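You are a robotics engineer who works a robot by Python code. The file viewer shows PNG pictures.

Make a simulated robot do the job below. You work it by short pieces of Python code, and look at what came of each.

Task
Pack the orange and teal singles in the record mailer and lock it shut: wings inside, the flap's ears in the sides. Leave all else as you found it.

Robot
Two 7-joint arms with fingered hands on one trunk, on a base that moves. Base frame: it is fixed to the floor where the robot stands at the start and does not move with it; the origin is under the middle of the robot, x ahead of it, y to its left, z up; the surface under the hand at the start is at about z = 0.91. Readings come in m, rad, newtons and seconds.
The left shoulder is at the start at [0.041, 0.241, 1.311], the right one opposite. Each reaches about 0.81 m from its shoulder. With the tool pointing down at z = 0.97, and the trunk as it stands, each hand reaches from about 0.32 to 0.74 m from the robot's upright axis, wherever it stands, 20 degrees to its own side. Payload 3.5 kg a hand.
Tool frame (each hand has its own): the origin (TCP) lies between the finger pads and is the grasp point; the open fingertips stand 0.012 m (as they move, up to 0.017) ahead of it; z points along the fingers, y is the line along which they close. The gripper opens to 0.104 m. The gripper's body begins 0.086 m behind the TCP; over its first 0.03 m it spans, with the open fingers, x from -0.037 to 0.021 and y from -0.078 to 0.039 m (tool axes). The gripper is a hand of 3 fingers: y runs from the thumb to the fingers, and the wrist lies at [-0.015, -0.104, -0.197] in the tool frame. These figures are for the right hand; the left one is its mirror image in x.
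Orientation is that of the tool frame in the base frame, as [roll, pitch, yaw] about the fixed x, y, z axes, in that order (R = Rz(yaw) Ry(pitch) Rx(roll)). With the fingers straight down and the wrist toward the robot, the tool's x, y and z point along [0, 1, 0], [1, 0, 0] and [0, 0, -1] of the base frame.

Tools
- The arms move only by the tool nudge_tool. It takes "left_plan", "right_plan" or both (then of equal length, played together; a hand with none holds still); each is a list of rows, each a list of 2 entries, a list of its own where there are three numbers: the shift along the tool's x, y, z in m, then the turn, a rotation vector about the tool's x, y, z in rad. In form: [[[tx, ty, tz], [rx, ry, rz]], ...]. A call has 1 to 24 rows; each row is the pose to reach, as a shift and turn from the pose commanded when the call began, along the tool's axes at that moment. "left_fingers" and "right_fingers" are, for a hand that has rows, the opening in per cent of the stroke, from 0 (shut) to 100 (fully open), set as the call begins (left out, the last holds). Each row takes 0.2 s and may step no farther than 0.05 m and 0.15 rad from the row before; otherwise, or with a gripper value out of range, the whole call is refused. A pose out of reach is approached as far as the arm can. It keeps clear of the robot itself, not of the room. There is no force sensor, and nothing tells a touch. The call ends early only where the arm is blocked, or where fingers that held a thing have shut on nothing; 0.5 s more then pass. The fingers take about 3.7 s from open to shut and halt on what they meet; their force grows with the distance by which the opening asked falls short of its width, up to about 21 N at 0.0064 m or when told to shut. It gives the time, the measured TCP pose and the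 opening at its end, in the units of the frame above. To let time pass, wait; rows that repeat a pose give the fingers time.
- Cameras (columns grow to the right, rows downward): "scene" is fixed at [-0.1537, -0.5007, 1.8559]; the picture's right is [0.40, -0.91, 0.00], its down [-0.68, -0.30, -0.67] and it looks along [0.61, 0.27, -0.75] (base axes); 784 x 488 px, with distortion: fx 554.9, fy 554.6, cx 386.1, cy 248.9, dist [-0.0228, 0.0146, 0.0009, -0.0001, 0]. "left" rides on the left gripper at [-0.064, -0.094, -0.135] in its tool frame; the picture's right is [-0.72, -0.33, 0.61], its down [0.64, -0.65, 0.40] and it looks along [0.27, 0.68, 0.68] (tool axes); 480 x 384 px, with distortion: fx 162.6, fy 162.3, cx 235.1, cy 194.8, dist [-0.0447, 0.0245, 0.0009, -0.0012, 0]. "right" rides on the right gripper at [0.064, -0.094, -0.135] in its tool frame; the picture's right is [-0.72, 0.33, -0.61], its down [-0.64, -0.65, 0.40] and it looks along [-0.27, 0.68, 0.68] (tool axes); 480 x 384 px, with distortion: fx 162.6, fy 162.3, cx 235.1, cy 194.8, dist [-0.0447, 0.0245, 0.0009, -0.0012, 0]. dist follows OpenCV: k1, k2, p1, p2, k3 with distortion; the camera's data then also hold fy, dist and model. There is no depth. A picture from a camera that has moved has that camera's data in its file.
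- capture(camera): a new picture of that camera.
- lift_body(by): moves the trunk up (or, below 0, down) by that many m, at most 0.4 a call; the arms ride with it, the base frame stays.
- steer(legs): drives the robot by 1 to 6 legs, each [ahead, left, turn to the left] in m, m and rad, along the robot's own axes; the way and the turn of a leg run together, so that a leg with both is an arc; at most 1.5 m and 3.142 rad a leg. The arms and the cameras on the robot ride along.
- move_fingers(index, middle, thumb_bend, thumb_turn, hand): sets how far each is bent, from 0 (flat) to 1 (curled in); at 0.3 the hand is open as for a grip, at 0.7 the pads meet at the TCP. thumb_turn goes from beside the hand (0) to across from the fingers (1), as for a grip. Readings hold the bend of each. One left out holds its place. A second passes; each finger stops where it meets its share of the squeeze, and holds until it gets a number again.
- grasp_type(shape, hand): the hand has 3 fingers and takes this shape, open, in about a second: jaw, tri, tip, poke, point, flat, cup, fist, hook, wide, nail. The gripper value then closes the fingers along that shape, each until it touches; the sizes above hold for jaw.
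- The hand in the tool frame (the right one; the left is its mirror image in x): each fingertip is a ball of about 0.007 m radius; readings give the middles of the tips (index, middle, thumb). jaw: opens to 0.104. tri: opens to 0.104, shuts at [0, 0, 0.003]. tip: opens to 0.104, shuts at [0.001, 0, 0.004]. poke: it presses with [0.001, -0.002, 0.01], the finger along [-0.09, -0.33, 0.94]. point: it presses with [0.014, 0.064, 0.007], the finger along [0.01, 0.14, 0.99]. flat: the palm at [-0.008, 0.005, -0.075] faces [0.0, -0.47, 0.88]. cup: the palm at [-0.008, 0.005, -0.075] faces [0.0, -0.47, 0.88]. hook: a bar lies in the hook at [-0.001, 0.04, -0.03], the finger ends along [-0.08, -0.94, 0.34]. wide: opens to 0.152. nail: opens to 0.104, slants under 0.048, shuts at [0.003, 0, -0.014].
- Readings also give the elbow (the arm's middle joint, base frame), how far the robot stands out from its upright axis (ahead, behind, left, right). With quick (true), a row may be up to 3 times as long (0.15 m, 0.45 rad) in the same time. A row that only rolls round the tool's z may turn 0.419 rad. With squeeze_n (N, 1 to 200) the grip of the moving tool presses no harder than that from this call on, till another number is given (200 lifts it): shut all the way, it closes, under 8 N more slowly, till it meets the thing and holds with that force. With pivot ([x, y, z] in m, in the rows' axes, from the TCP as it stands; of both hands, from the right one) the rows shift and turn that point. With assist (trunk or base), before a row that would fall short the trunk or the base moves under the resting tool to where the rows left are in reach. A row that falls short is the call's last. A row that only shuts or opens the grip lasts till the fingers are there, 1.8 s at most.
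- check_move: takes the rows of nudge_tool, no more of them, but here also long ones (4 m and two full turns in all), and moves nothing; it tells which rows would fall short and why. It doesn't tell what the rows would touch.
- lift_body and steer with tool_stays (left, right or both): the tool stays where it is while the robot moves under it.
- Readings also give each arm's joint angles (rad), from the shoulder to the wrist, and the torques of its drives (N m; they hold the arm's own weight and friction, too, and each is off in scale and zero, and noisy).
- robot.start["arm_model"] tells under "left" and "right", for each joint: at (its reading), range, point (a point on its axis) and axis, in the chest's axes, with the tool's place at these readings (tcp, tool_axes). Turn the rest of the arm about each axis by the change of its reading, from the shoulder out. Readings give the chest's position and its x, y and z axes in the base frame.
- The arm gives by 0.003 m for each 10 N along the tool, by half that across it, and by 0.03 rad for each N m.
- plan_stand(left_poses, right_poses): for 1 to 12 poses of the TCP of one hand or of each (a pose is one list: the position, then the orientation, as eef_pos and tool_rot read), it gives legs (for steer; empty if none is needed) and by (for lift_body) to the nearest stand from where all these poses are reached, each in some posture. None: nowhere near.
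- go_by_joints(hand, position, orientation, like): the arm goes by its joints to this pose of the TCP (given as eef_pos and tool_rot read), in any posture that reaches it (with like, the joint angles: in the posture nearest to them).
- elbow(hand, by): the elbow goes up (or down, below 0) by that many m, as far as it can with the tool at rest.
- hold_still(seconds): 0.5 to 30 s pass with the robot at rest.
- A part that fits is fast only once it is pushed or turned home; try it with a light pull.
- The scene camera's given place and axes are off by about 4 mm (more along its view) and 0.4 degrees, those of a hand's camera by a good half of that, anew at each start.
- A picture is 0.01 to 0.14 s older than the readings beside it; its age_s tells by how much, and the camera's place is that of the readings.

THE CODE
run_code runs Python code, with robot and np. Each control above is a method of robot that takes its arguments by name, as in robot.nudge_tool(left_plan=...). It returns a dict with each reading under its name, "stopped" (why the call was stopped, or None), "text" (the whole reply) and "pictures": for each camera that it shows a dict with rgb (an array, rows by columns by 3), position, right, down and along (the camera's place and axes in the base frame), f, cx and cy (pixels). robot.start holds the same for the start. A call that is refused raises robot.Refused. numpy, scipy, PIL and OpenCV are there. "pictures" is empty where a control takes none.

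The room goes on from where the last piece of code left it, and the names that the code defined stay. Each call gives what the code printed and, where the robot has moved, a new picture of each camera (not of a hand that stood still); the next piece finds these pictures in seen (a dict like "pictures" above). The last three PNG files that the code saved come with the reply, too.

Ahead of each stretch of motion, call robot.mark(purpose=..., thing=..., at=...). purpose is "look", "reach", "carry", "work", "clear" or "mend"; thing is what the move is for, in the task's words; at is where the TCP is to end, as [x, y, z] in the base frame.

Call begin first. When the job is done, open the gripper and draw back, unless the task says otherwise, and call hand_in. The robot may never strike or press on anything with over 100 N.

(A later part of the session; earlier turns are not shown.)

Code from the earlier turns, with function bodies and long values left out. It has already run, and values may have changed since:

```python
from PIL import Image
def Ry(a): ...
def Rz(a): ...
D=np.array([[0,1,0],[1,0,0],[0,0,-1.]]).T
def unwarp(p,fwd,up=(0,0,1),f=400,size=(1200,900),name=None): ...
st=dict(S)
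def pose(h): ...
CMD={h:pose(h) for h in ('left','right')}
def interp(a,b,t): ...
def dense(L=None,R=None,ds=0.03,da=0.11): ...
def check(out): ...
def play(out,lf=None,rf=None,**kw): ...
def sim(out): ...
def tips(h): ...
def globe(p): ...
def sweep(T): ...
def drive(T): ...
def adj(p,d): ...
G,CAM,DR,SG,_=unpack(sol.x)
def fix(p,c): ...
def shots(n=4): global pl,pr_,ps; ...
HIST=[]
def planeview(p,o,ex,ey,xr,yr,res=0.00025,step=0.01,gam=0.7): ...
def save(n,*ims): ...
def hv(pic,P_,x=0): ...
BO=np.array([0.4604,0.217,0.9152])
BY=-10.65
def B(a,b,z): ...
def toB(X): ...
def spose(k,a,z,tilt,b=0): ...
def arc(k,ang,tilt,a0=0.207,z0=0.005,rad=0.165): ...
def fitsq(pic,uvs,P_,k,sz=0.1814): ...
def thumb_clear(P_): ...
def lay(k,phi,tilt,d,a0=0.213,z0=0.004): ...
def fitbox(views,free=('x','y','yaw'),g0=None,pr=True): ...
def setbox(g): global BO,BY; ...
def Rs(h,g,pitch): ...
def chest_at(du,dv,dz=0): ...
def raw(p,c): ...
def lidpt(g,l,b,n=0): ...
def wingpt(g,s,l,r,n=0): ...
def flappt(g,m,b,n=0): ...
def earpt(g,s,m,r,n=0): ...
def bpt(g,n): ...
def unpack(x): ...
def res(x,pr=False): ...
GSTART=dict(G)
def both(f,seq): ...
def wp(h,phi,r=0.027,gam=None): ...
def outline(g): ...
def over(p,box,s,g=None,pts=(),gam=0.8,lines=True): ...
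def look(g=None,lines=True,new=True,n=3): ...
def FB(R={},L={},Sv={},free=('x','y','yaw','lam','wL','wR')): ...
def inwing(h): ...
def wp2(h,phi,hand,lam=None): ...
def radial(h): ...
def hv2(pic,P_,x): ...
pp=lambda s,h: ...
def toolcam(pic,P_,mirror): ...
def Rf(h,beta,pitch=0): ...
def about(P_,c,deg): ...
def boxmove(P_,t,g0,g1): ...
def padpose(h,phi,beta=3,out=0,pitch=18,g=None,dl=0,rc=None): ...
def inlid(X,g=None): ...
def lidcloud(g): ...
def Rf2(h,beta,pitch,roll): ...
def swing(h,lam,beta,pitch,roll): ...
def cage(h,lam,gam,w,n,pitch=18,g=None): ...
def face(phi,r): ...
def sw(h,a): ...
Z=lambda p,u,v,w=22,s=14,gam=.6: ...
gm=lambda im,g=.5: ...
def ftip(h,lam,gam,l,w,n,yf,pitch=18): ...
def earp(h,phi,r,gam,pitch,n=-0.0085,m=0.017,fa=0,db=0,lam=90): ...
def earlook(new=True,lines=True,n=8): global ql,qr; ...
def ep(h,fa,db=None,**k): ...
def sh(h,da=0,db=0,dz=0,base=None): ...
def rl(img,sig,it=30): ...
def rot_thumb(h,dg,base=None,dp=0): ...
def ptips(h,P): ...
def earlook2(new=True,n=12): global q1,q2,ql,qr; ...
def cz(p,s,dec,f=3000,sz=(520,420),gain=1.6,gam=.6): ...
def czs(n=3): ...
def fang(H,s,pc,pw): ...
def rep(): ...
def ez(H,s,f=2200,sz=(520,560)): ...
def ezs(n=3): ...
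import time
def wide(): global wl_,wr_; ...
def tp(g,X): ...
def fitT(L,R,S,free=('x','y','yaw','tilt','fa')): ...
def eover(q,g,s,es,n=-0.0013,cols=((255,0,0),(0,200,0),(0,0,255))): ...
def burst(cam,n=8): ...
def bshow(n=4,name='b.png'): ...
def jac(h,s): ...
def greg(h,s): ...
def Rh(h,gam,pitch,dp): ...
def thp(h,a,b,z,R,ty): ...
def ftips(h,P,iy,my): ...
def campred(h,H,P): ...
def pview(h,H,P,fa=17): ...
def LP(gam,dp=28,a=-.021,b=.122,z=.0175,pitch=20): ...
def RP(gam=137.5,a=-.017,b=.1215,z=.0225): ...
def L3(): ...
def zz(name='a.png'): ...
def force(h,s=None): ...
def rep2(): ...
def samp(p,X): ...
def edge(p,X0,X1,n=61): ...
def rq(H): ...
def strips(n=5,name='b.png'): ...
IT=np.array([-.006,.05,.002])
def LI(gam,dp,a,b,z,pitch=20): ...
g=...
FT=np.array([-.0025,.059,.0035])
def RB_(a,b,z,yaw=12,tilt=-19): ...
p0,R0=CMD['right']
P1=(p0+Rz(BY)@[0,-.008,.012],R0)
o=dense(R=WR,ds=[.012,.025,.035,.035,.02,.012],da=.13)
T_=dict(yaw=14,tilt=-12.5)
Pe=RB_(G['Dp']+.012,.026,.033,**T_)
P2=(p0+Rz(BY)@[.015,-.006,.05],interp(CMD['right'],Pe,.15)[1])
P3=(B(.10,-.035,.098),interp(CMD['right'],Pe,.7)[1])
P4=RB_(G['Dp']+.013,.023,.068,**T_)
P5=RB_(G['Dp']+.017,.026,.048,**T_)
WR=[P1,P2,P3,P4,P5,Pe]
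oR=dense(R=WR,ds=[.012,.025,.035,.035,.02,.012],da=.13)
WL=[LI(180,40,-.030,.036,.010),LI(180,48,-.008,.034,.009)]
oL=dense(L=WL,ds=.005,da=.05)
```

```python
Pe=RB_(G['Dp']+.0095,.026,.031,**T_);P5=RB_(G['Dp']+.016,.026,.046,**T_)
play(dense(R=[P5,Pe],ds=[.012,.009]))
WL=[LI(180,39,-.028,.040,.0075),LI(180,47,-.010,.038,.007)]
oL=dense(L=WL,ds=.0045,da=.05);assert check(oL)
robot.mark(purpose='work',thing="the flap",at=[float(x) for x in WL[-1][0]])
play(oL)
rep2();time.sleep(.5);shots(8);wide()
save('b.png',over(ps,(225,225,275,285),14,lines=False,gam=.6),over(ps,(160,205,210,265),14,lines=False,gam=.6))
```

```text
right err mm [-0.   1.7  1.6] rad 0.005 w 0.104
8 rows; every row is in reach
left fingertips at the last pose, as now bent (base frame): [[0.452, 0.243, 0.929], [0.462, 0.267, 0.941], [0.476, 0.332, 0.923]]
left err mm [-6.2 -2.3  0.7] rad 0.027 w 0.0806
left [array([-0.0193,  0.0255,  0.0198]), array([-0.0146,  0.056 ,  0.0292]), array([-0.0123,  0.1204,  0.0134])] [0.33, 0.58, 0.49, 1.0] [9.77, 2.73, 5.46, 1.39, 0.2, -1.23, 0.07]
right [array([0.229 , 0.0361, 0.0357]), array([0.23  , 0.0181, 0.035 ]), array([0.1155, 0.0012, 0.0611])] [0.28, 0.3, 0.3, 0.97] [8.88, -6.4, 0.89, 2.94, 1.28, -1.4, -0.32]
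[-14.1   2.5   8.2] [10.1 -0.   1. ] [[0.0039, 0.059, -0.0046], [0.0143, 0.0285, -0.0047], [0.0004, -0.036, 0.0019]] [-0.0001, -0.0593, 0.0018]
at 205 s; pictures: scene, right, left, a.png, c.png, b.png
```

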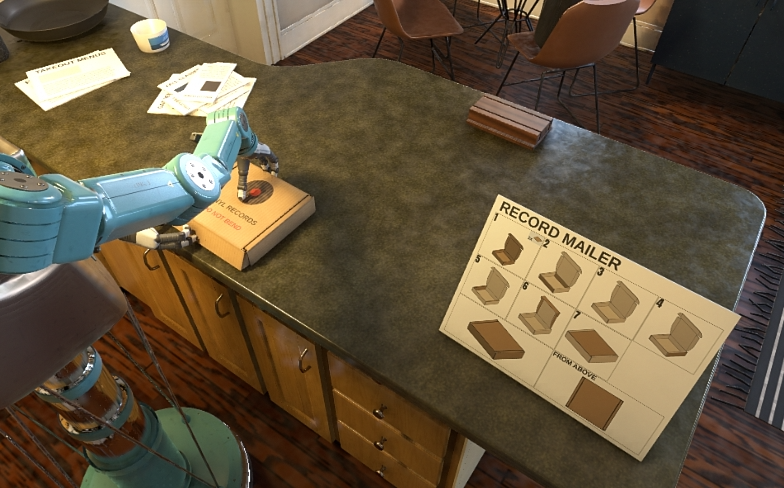

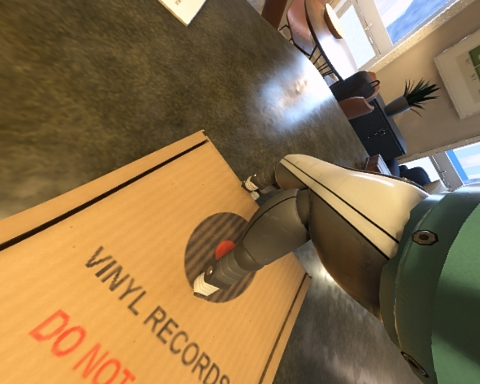

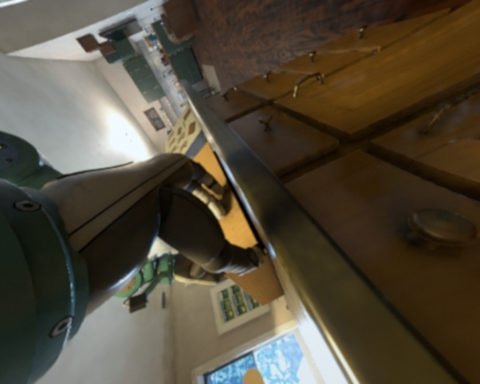

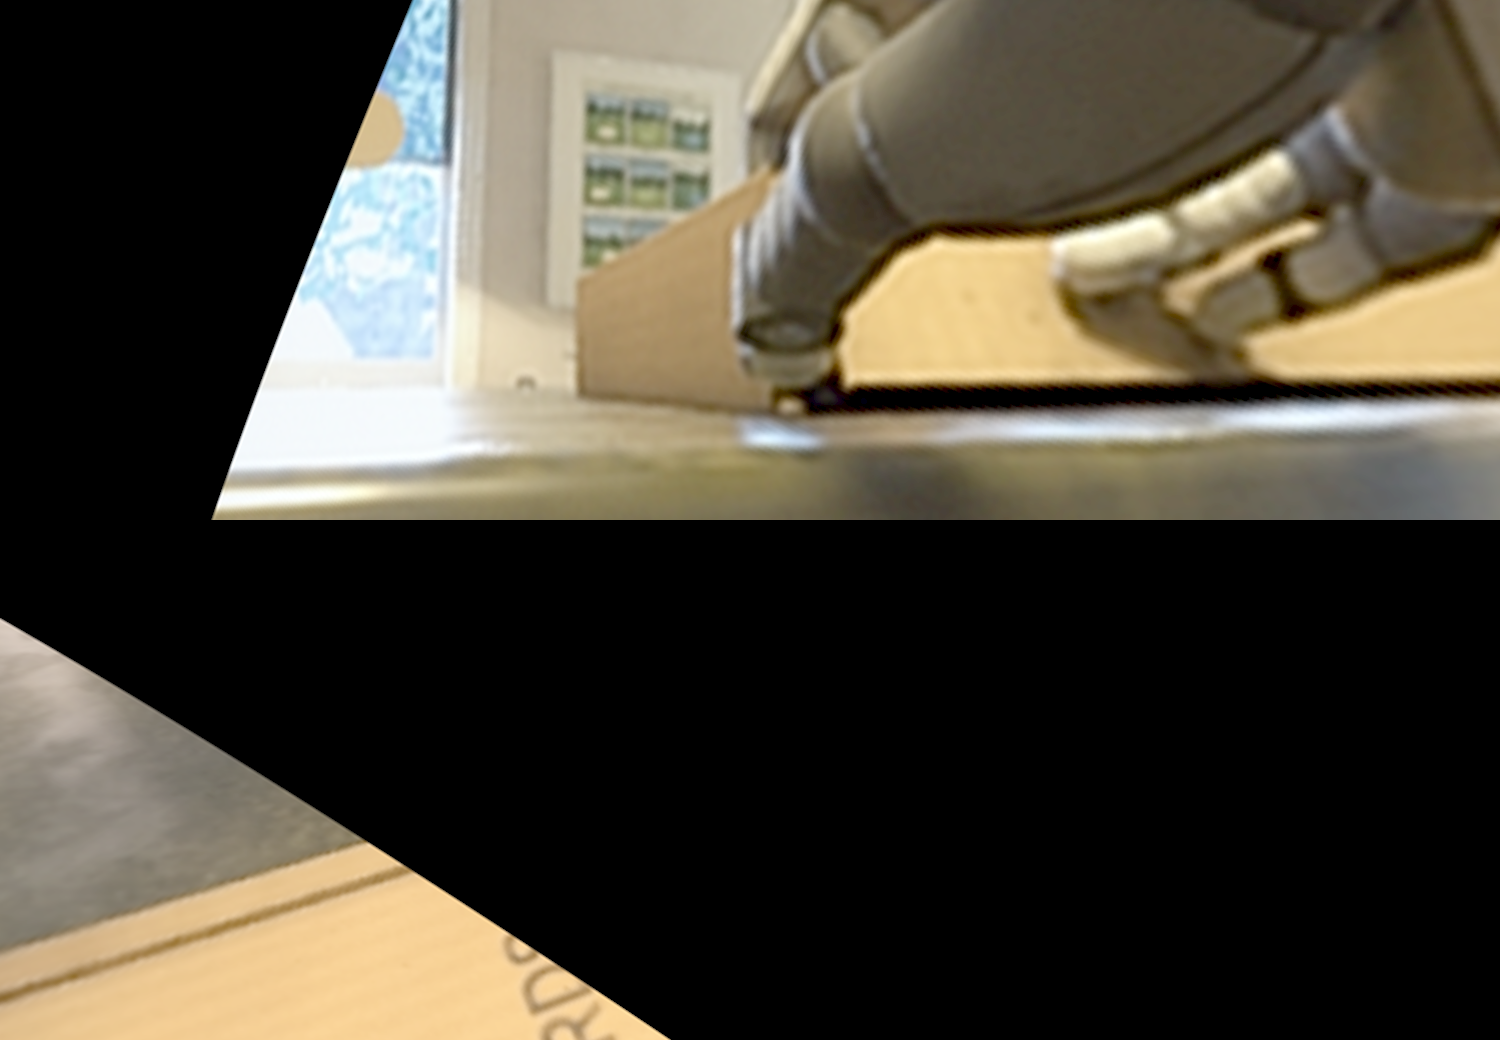

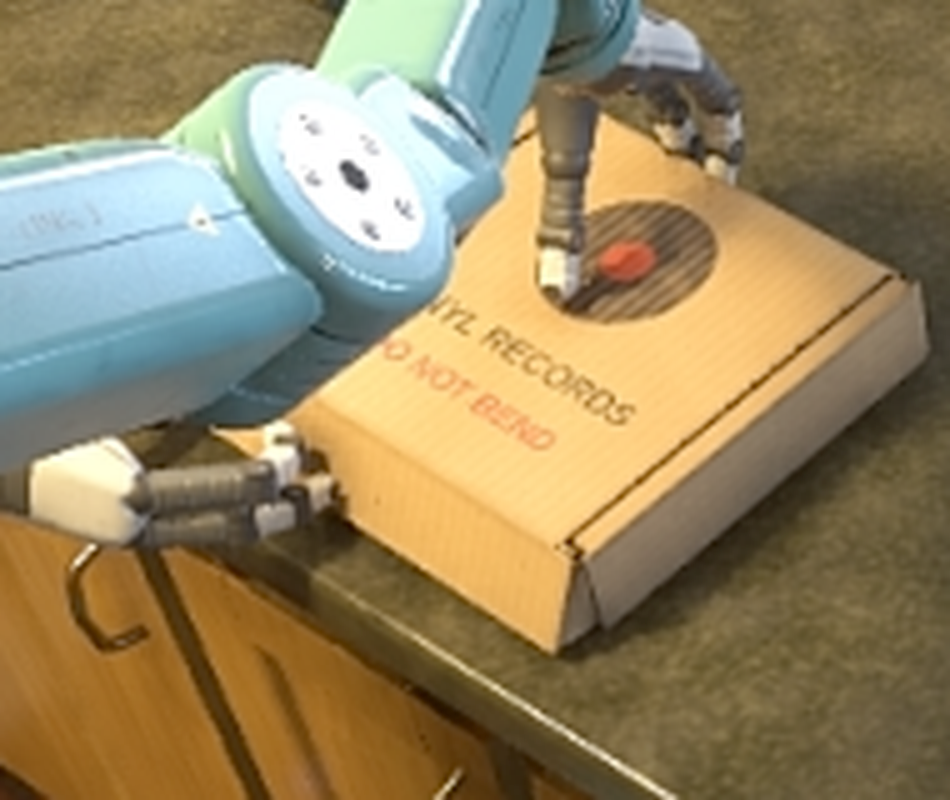

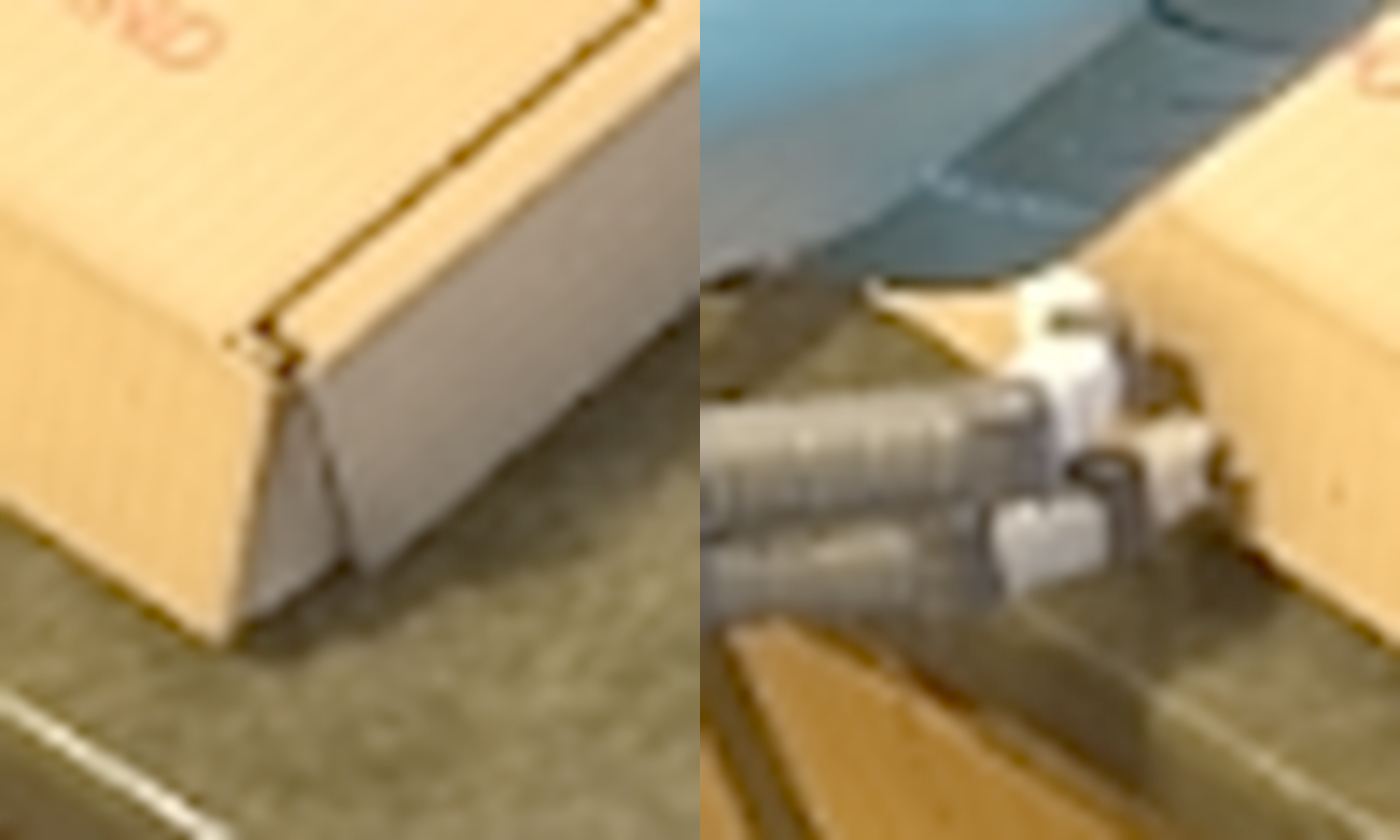

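```python
g=fitT(dict(BtL=(578,283),BbL=(581,396)),{},dict(BtR=(918,284),BbR=(928,355),FtR=(589,559),FbR=(607,628),topR=(556,653),topL=(211,428)),free=('x','y','yaw','fa'))
TT=np.array([0,-.0445,.0025])
def LT(a,z,b=.028,yaw=-25,tilt=38):
    R=Rz(BY+yaw)@Ry(-tilt)@D;return B(a,b,z)-R@TT,R
Pa=LT(-.052,.046)
p0,R0=CMD['left']
Q1=(p0+Rz(BY)@[-.022,0,.007],R0);Q2=(p0+Rz(BY)@[-.040,0,.032],interp(CMD['left'],Pa,.1)[1]);Q3=(B(-.042,.055,.072),interp(CMD['left'],Pa,.55)[1])
oL=dense(L=[Q1,Q2,Q3,Pa],ds=[.009,.016,.025,.025],da=.12);print(len(oL['left']));ok=check(oL);sim(oL)
for P in oL['left']: print(toB(P[0]+P[1]@TT).round(3),toB(P[0]+P[1]@[-.006,.044,.004]).round(3),toB(P[0]+P[1]@[-.064,-.094,-.135]).round(3),toB(P[0]+P[1]@[.015,-.104,-.197]).round(3))
o2=dense(L=[Q1,Q2,Q3,Pa,LT(-.03,.02),LT(.012,.013)],ds=.04,da=.14);check(o2)
p,R=pose('right');print('right wrist',toB(p+R@[-.015,-.104,-.197]).round(3),'cam',toB(p+R@[.064,-.094,-.135]).round(3),'elbow',toB(np.array(st['right_elbow'])).round(3))
```

```text
{'x': np.float64(0.4645), 'y': np.float64(0.2071), 'yaw': np.float64(-12.481), 'fa': np.float64(61.9071)} [-0.1  0.6 -1.6  0.6  0.5  0.3  0.3  0.6 -0.1  0.2  0.4  0.6 -0.1  0.4  0.1 -0.4]
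17
17 rows; every row is in reach
left fingertips at the last pose, as now bent (base frame): [[0.475, 0.206, 1.027], [0.462, 0.23, 1.007], [0.417, 0.246, 0.962]]
left 16 [-0.09  0.36 -0.87  1.86 -0.96 -0.48  1.17] 0.0 elbow [0.156 0.61  1.122] chest-rel [ 0.013  0.325 -0.291]
[-0.015  0.132  0.015] [-0.015  0.044  0.009] [-0.166  0.182  0.009] [-0.192  0.192  0.106]
[-0.022  0.133  0.017] [-0.023  0.044  0.011] [-0.173  0.182  0.012] [-0.2    0.192  0.109]
[-0.029  0.132  0.019] [-0.03   0.044  0.013] [-0.181  0.182  0.014] [-0.207  0.192  0.111]
[-0.04   0.132  0.029] [-0.038  0.044  0.028] [-0.193  0.177  0.026] [-0.216  0.192  0.123]
[-0.05   0.132  0.039] [-0.046  0.044  0.043] [-0.204  0.172  0.039] [-0.225  0.192  0.136]
[-0.051  0.126  0.04 ] [-0.043  0.038  0.051] [-0.207  0.159  0.044] [-0.224  0.186  0.14 ]
[-0.052  0.119  0.041] [-0.039  0.033  0.059] [-0.209  0.146  0.05 ] [-0.223  0.18   0.144]
[-0.054  0.112  0.043] [-0.036  0.029  0.066] [-0.211  0.133  0.057] [-0.222  0.174  0.149]
[-0.055  0.105  0.044] [-0.032  0.024  0.074] [-0.212  0.12   0.065] [-0.221  0.168  0.153]
[-0.056  0.097  0.046] [-0.029  0.021  0.081] [-0.213  0.108  0.073] [-0.22   0.162  0.158]
[-0.058  0.089  0.048] [-0.025  0.017  0.088] [-0.214  0.095  0.082] [-0.219  0.157  0.162]
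[-0.057  0.08   0.047] [-0.019  0.012  0.091] [-0.211  0.082  0.088] [-0.216  0.149  0.163]
[-0.056  0.07   0.046] [-0.013  0.008  0.093] [-0.208  0.069  0.094] [-0.213  0.142  0.163]
[-0.055  0.059  0.045] [-0.007  0.004  0.095] [-0.205  0.056  0.101] [-0.209  0.135  0.164]
[-0.054  0.049  0.045] [-0.002 -0.     0.097] [-0.201  0.044  0.108] [-0.206  0.128  0.165]
[-0.053  0.039  0.045] [ 0.004 -0.004  0.098] [-0.196  0.033  0.116] [-0.203  0.121  0.166]
[-0.052  0.028  0.046] [ 0.01  -0.007  0.099] [-0.191  0.022  0.124] [-0.199  0.113  0.167]
16 rows; every row is in reach
left fingertips at the last pose, as now bent (base frame): [[0.537, 0.191, 0.994], [0.525, 0.215, 0.974], [0.479, 0.231, 0.929]]
right wrist [ 0.116 -0.013  0.265] cam [0.095 0.063 0.202] elbow [-0.105 -0.169  0.334]
at 205 s; pictures: scene
```

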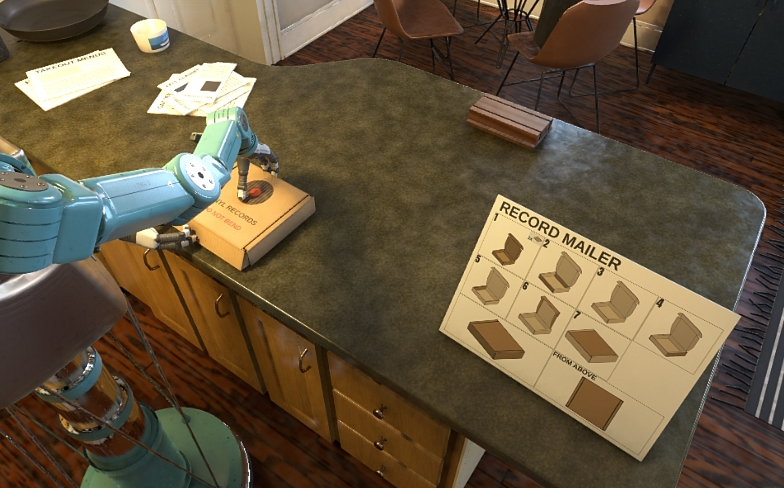

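```python
Q1=(p0+Rz(BY)@[-.020,0,.015],R0);Q2=(p0+Rz(BY)@[-.040,0,.036],interp(CMD['left'],Pa,.12)[1])
oL=dense(L=[Q1,Q2,Q3,Pa],ds=[.009,.016,.025,.025],da=.13);assert check(oL)
robot.mark(purpose='reach',thing="the flap",at=[float(x) for x in Pa[0]])
play(oL,lf=72,squeeze_n=200)
rep2();time.sleep(.5);shots(8)
def fv():
    global fq
    fq=unwarp(dict(pl,rgb=rl(pl['rgb'],0.9,10)),B(0.0,.0,.025)-pl['position'],f=1000,size=(1560,600));save('a.png',over(fq,(0,0,1560,600),1,lines=False,gam=.6))
    save('c.png',over(ps,(130,140,320,300),5,lines=False));save('b.png',over(ps,(225,225,275,285),14,lines=False,gam=.6))
fv()
```

```text
15 rows; every row is in reach
left fingertips at the last pose, as now bent (base frame): [[0.475, 0.206, 1.027], [0.462, 0.23, 1.007], [0.417, 0.246, 0.962]]
left err mm [ 0.3  1.4 -1.8] rad 0.009 w 0.077
left [array([ 0.0105, -0.0056,  0.0987]), array([0.017 , 0.0099, 0.0974]), array([-0.0523,  0.0299,  0.0432])] [0.41, 0.41, 0.4, 0.99] [3.66, -0.45, 0.58, 3.72, -0.17, 0.23, 0.09]
right [array([0.2184, 0.0349, 0.0334]), array([0.2264, 0.0192, 0.0325]), array([0.1122, 0.0016, 0.0595])] [0.32, 0.3, 0.3, 0.97] [14.36, -3.9, 1.97, 4.04, -0.07, 0.39, -0.1]
[-0.3 -0.5  0.7] [-1.  -0.2 -0.2] [[-0.0052, 0.0454, 0.0035], [0.0116, 0.044, 0.004], [0.0002, -0.0454, 0.003]] [-0.0001, -0.0593, 0.0018]
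at 208 s; pictures: scene, right, left, a.png, c.png, b.png
```

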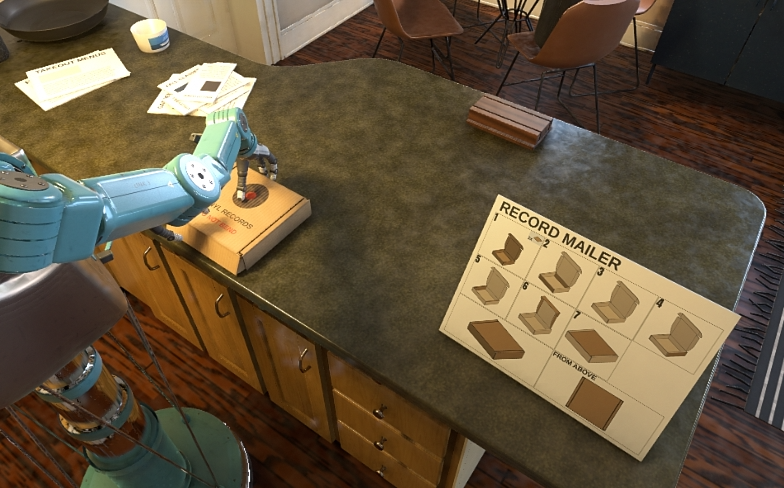

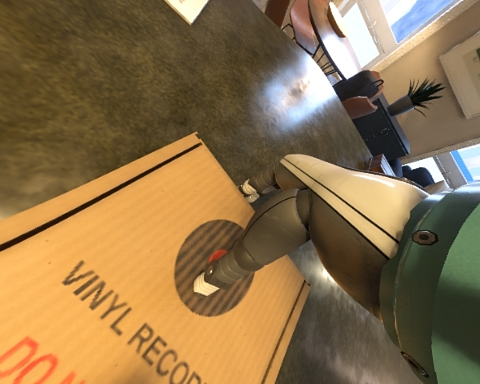

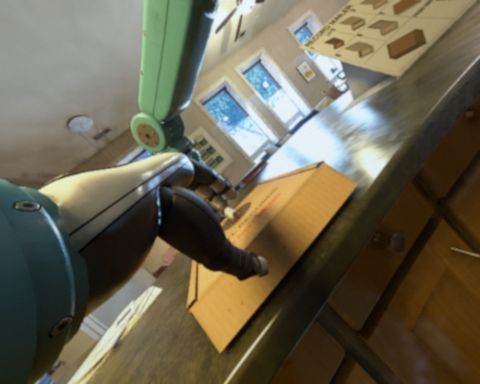

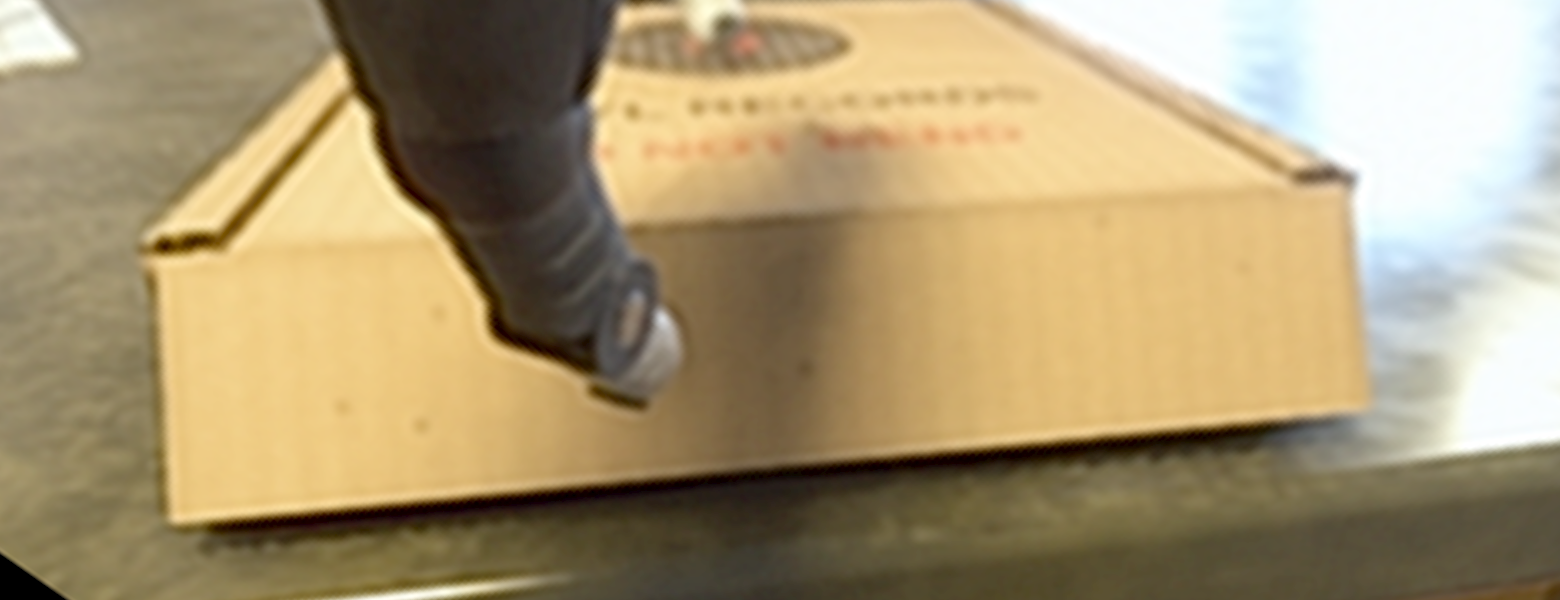

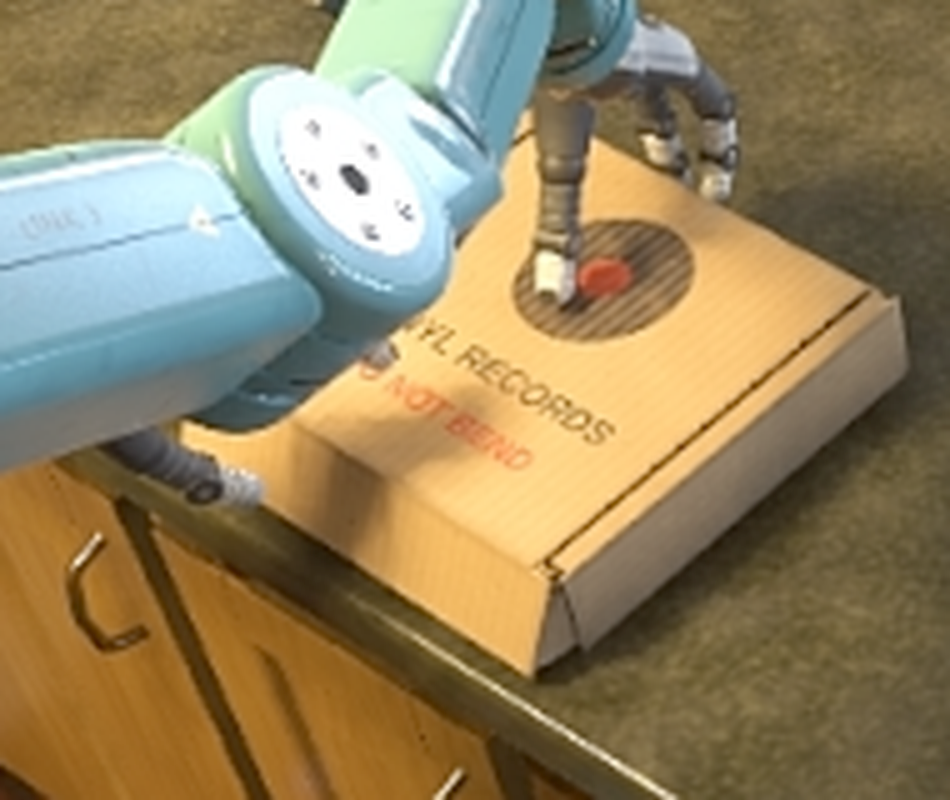

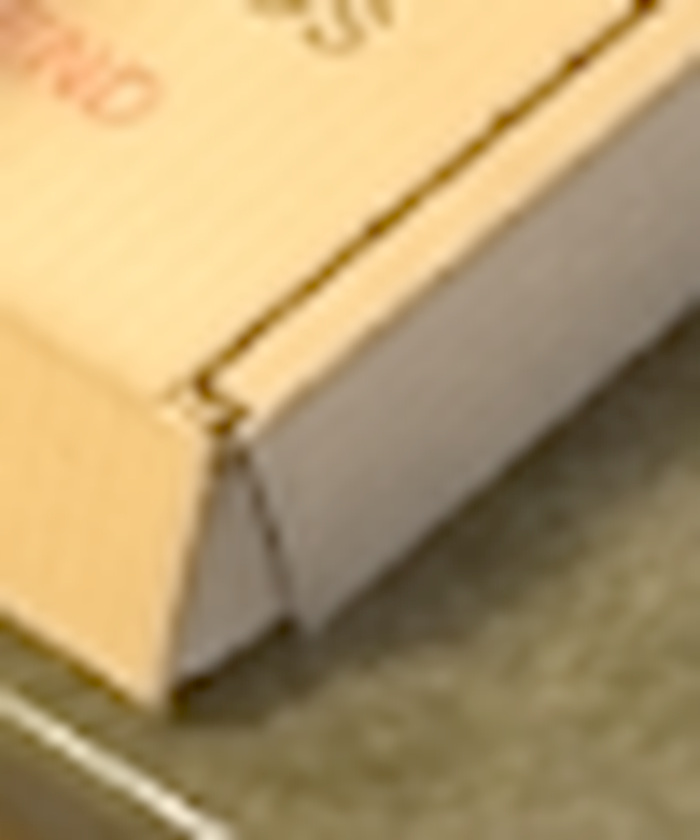

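```python
WL=[LT(-.039,.025),LT(-.022,.020),LT(-.006,.0165),LT(.007,.0145)]
oL=dense(L=WL,ds=[.013,.006,.005,.004]);assert check(oL)
robot.mark(purpose='work',thing="the flap",at=[float(x) for x in WL[-1][0]])
play(oL)
rep2();time.sleep(.5);shots(8);fv()
```

```text
13 rows; every row is in reach
left fingertips at the last pose, as now bent (base frame): [[0.522, 0.188, 0.979], [0.532, 0.202, 0.979], [0.469, 0.237, 0.924]]
left err mm [-5.1  1.2 -0.9] rad 0.02 w 0.0759
left [array([ 0.0647, -0.0069,  0.0676]), array([0.0711, 0.0086, 0.0662]), array([-0.0005,  0.0282,  0.012 ])] [0.41, 0.41, 0.4, 0.98] [11.5, -0.36, 4.1, 3.21, -0.71, -0.4, -0.35]
right [array([0.2277, 0.0345, 0.0373]), array([0.2294, 0.0178, 0.0366]), array([0.115 , 0.0009, 0.0627])] [0.29, 0.3, 0.3, 0.97] [9.33, -5.66, 0.76, 3.04, 1.07, -1.4, -0.32]
[-13.9   1.2   3.7] [9.5 0.8 0.5] [[-0.0052, 0.0454, 0.0035], [0.0116, 0.044, 0.004], [-0.0006, -0.0471, 0.0032]] [-0.0001, -0.0593, 0.0018]
at 212 s; pictures: scene, right, left, a.png, c.png, b.png
```

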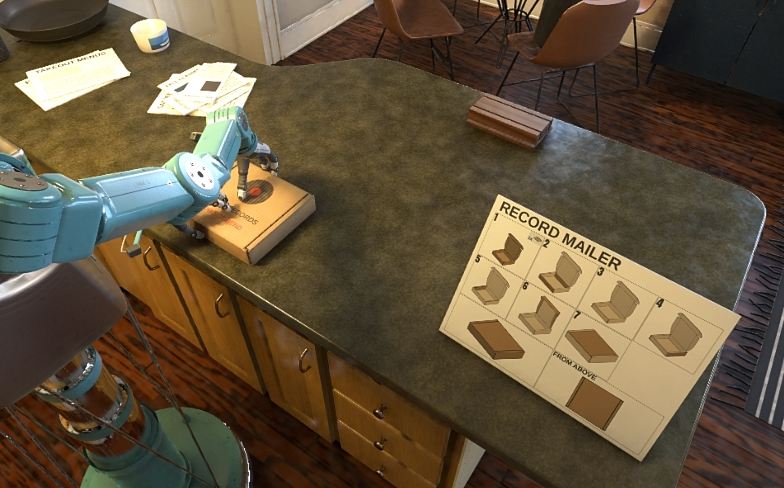

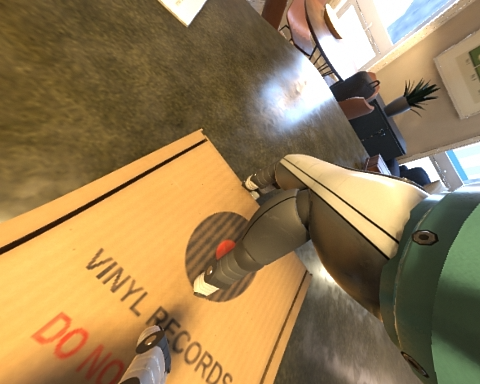

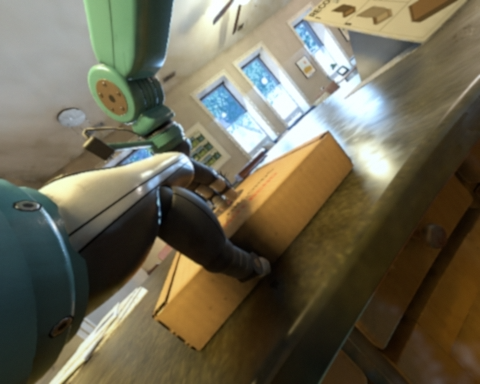

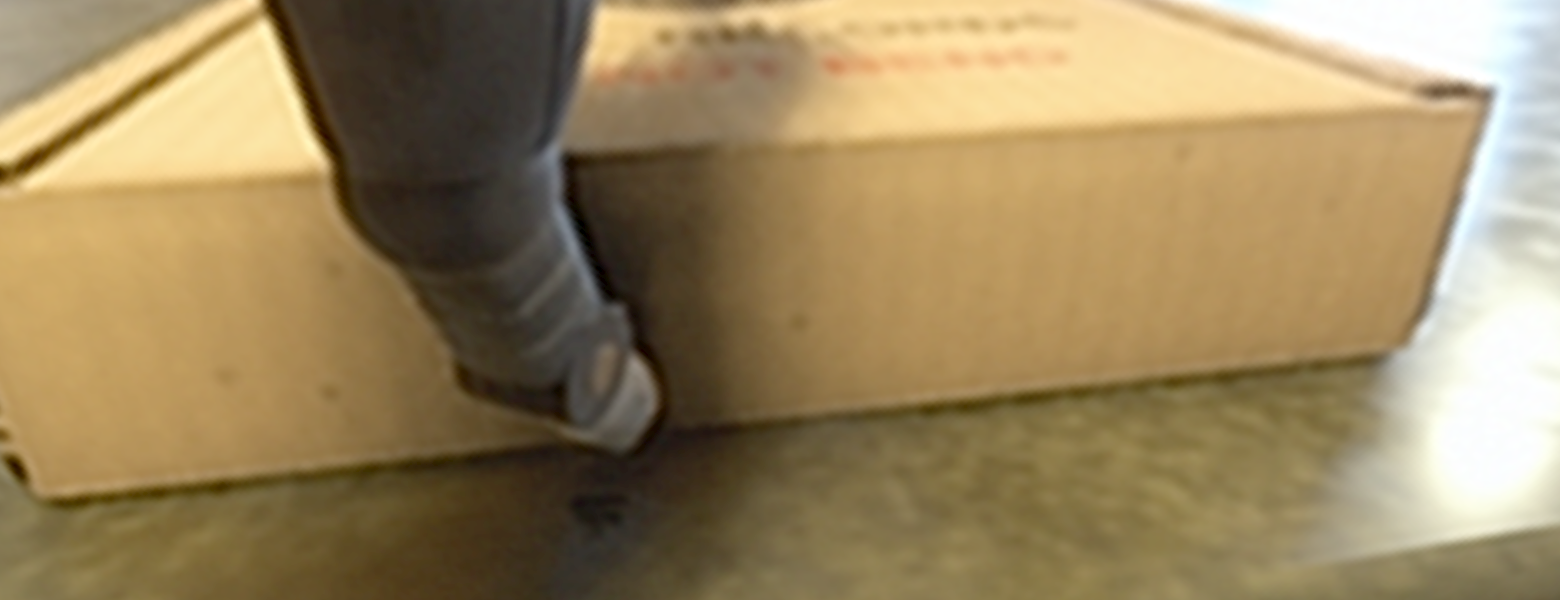

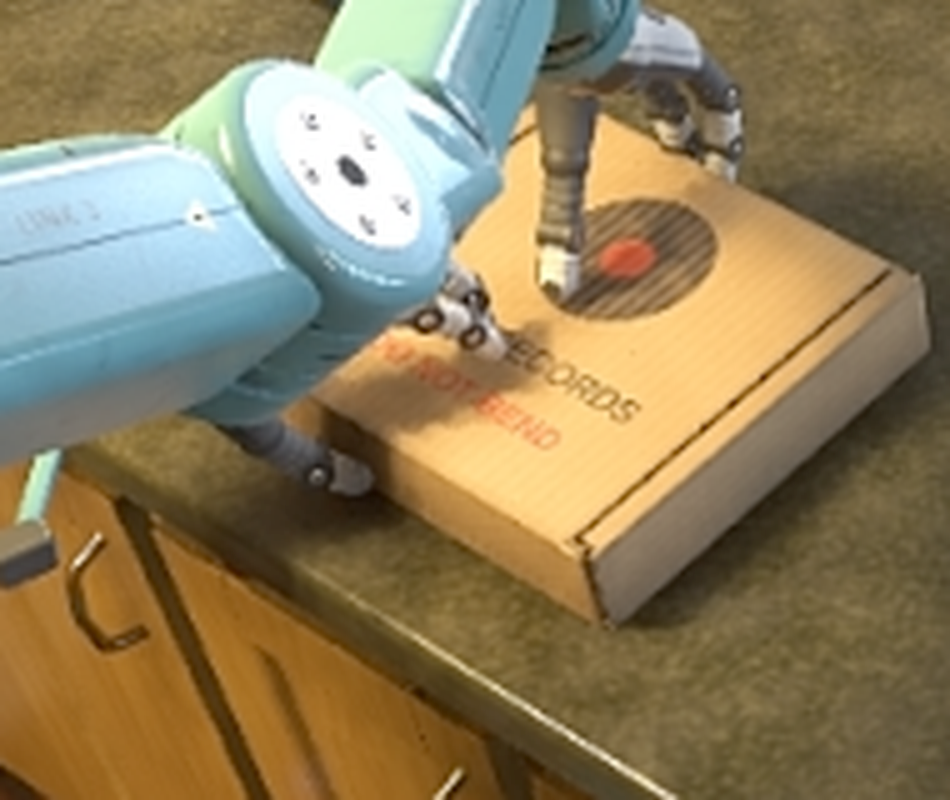

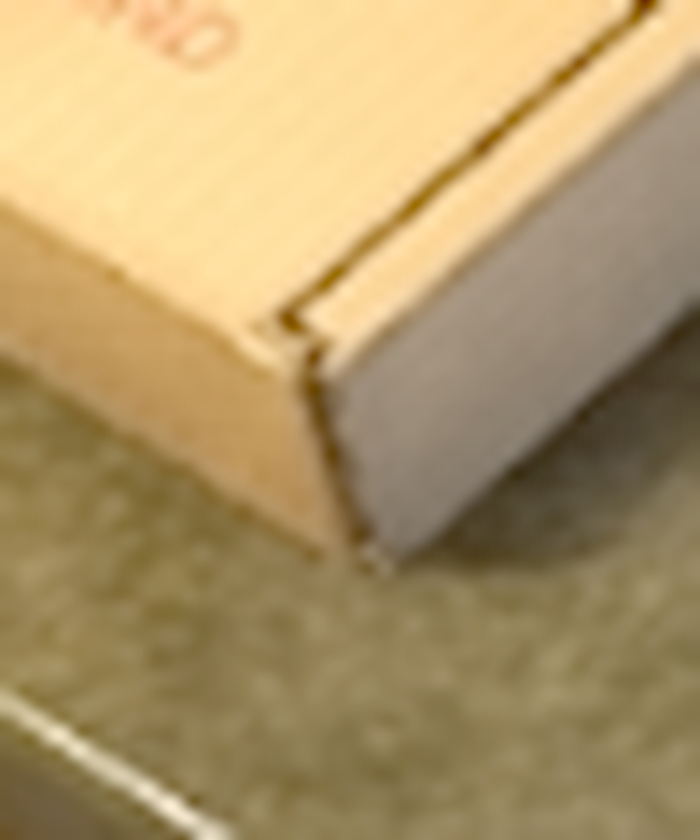

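```python
play(dense(L=[LT(.012,.0145)],ds=.0026));rep2();shots(6);Hp=HIST[-1]
WL=[LT(-.016,.0145),LT(-.06,.04)]
oL=dense(L=WL,ds=[.007,.02]);assert check(oL)
robot.mark(purpose='clear',thing="the record mailer",at=[float(x) for x in WL[-1][0]])
play(oL)
rep2();time.sleep(1);shots(8);fv()
save('b.png',over(Hp[2],(228,222,278,282),14,lines=False,gam=.6),over(ps,(222,227,272,287),14,lines=False,gam=.6))
```

```text
left err mm [-8.3 -0.4 -2.9] rad 0.026 w 0.0759
left [array([ 0.0671, -0.0091,  0.0654]), array([0.0735, 0.0064, 0.0639]), array([0.0007, 0.026 , 0.0097])] [0.41, 0.41, 0.4, 0.98] [13.51, 0.14, 5.32, 2.77, -0.97, -0.64, -0.54]
right [array([0.2286, 0.0352, 0.0383]), array([0.2312, 0.0183, 0.0372]), array([0.1167, 0.0017, 0.063 ])] [0.29, 0.3, 0.3, 0.97] [7.62, -6.27, 0.35, 2.94, 1.52, -1.77, -0.37]
[-18.5   1.6   5. ] [12.2  0.3  1.5] [[-0.0052, 0.0454, 0.0035], [0.0116, 0.044, 0.004], [-0.0009, -0.048, 0.0032]] [-0.0001, -0.0593, 0.0018]
7 rows; every row is in reach
left fingertips at the last pose, as now bent (base frame): [[0.457, 0.203, 1.005], [0.466, 0.217, 1.004], [0.402, 0.252, 0.948]]
left err mm [ 2.2 -0.2 -0.1] rad 0.005 w 0.0744
left [array([ 0.0046, -0.0066,  0.0946]), array([0.011 , 0.0089, 0.0933]), array([-0.0572,  0.0282,  0.0397])] [0.41, 0.41, 0.42, 0.99] [2.3, -1.24, 0.9, 3.3, -0.26, 0.31, 0.19]
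right [array([0.2163, 0.0349, 0.0338]), array([0.2253, 0.0201, 0.0325]), array([0.1112, 0.0025, 0.0597])] [0.33, 0.3, 0.33, 0.97] [14.74, -4.41, 1.89, 3.79, -0.08, 0.37, -0.1]
[-0.7 -0.2  1.3] [-0.8 -0.2 -0.5] [[-0.0052, 0.0454, 0.0035], [0.0116, 0.044, 0.004], [0.0, -0.0441, 0.0028]] [-0.0001, -0.0593, 0.0018]
at 214 s; pictures: scene, right, left, a.png, c.png, b.png
```

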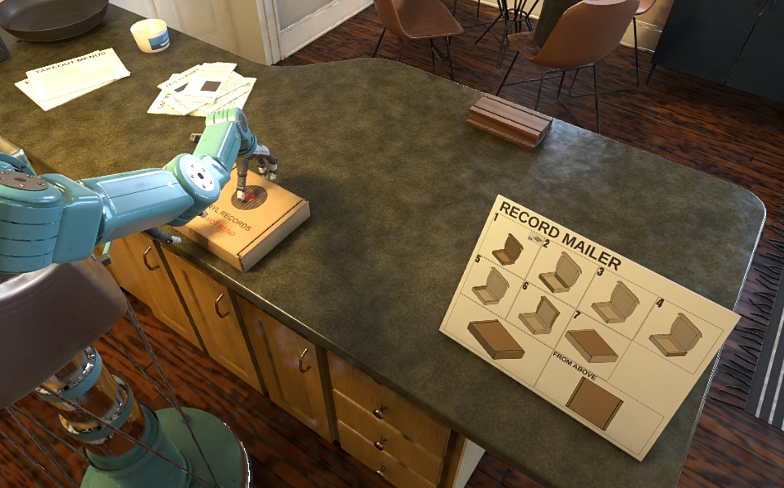

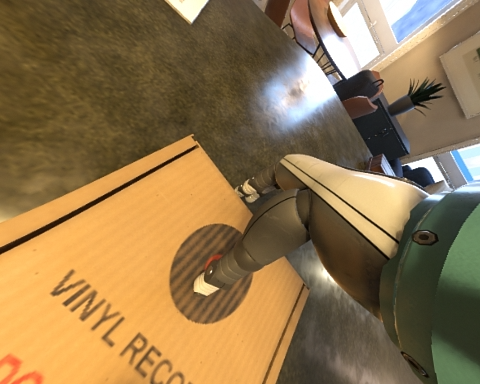

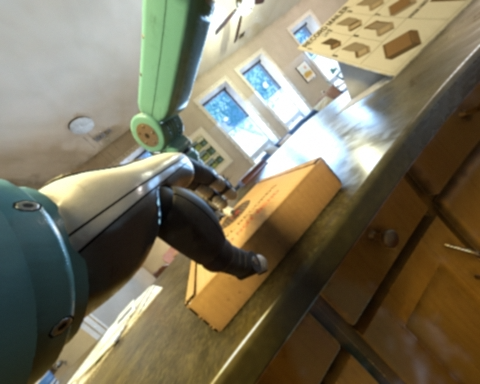

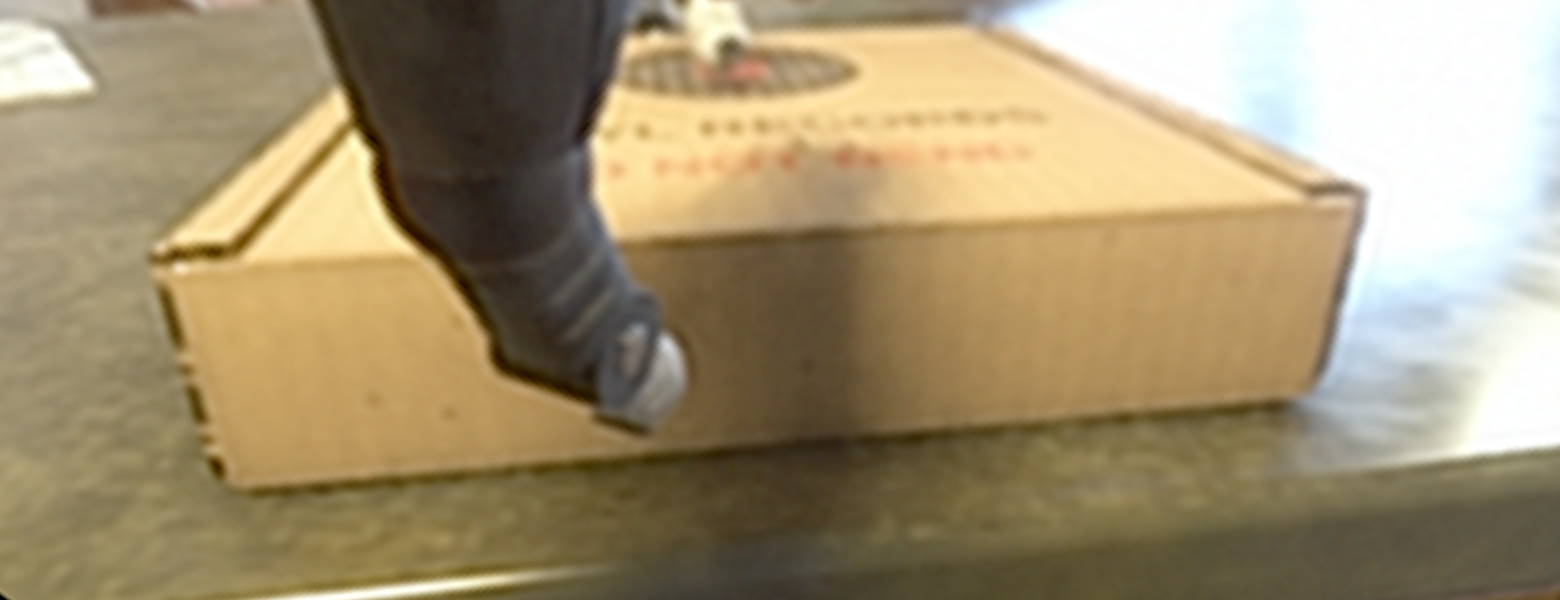

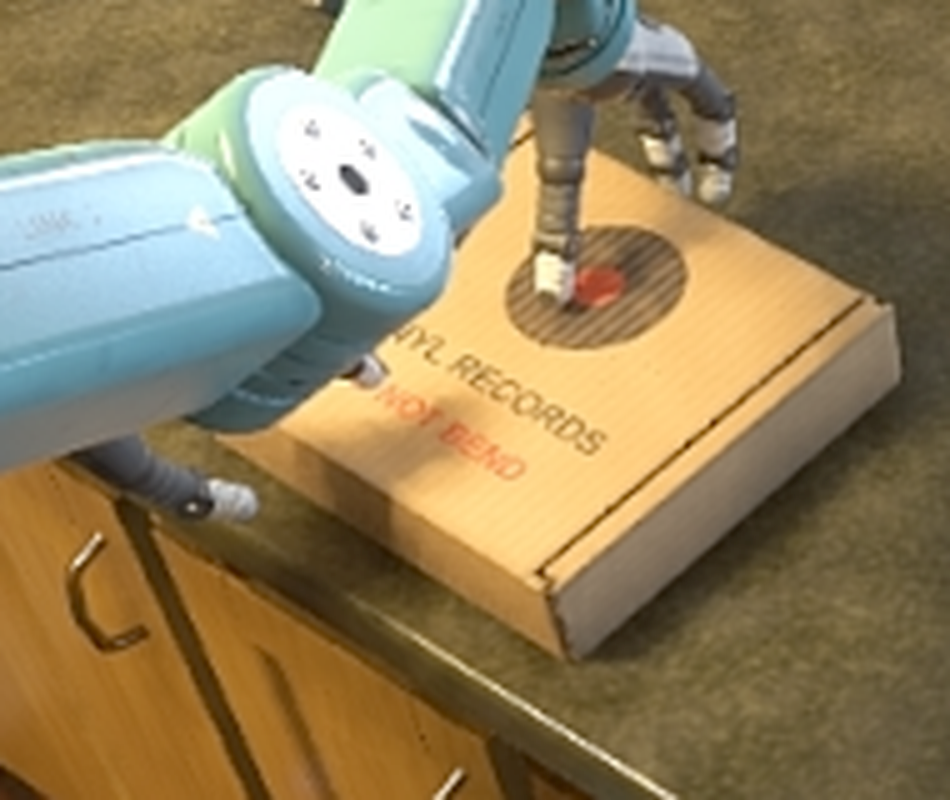

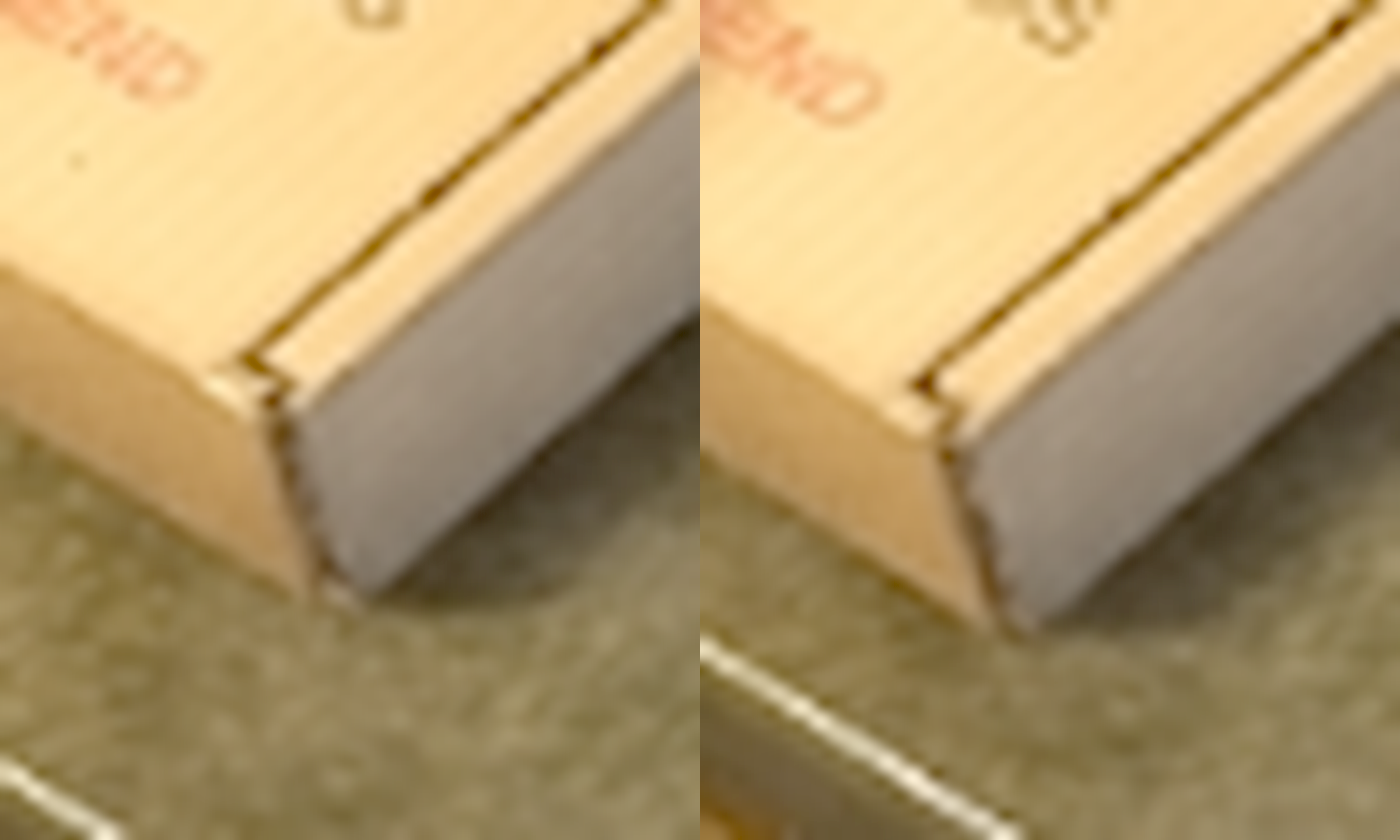

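```python
p,R=CMD['right']
Re=Rz(BY+22)@Ry(-15)@D
WR=[(p+Rz(BY)@[.006,0,.015],R),(p+Rz(BY)@[.002,-.01,.06],R),(B(.07,-.20,.17),Re)]
WL=[LT(-.062,.048,b=.04),LT(-.062,.065,b=.08),LT(-.04,.12,b=.24,tilt=30)]
o=dense(L=WL,R=WR,ds=[.016,.025,.04]);assert check(o)
robot.mark(purpose='clear',thing="the record mailer",at=[float(x) for x in WR[-1][0]])
play(o,lf=100,rf=100)
time.sleep(1);shots(8)
q=unwarp(dict(pl,rgb=rl(pl['rgb'],0.9,10)),B(0.06,.06,.025)-pl['position'],f=1200,size=(1200,700));save('a.png',over(q,(0,0,1200,700),1,lines=False,gam=.6))
save('c.png',over(ps,(130,140,320,300),5,lines=False))
s0=robot.start['pictures']['scene']['rgb'];Image.fromarray(np.hstack([s0,ps['rgb']]).astype(np.uint8)).save('b.png')
```

```text
10 rows; every row is in reach
left fingertips at the last pose, as now bent (base frame): [[0.529, 0.401, 1.074], [0.539, 0.415, 1.073], [0.471, 0.454, 1.03]]
right fingertips at the last pose, as now bent (base frame): [[0.531, 0.016, 1.092], [0.539, 0.0, 1.093], [0.423, -0.008, 1.064]]
left err mm [-0.   0.4 -2.2] rad 0.005 w 0.1013
right err mm [-0.5  0.5  2.8] rad 0.01 w 0.1017
at 217 s; pictures: scene, right, left, a.png, c.png, b.png
```

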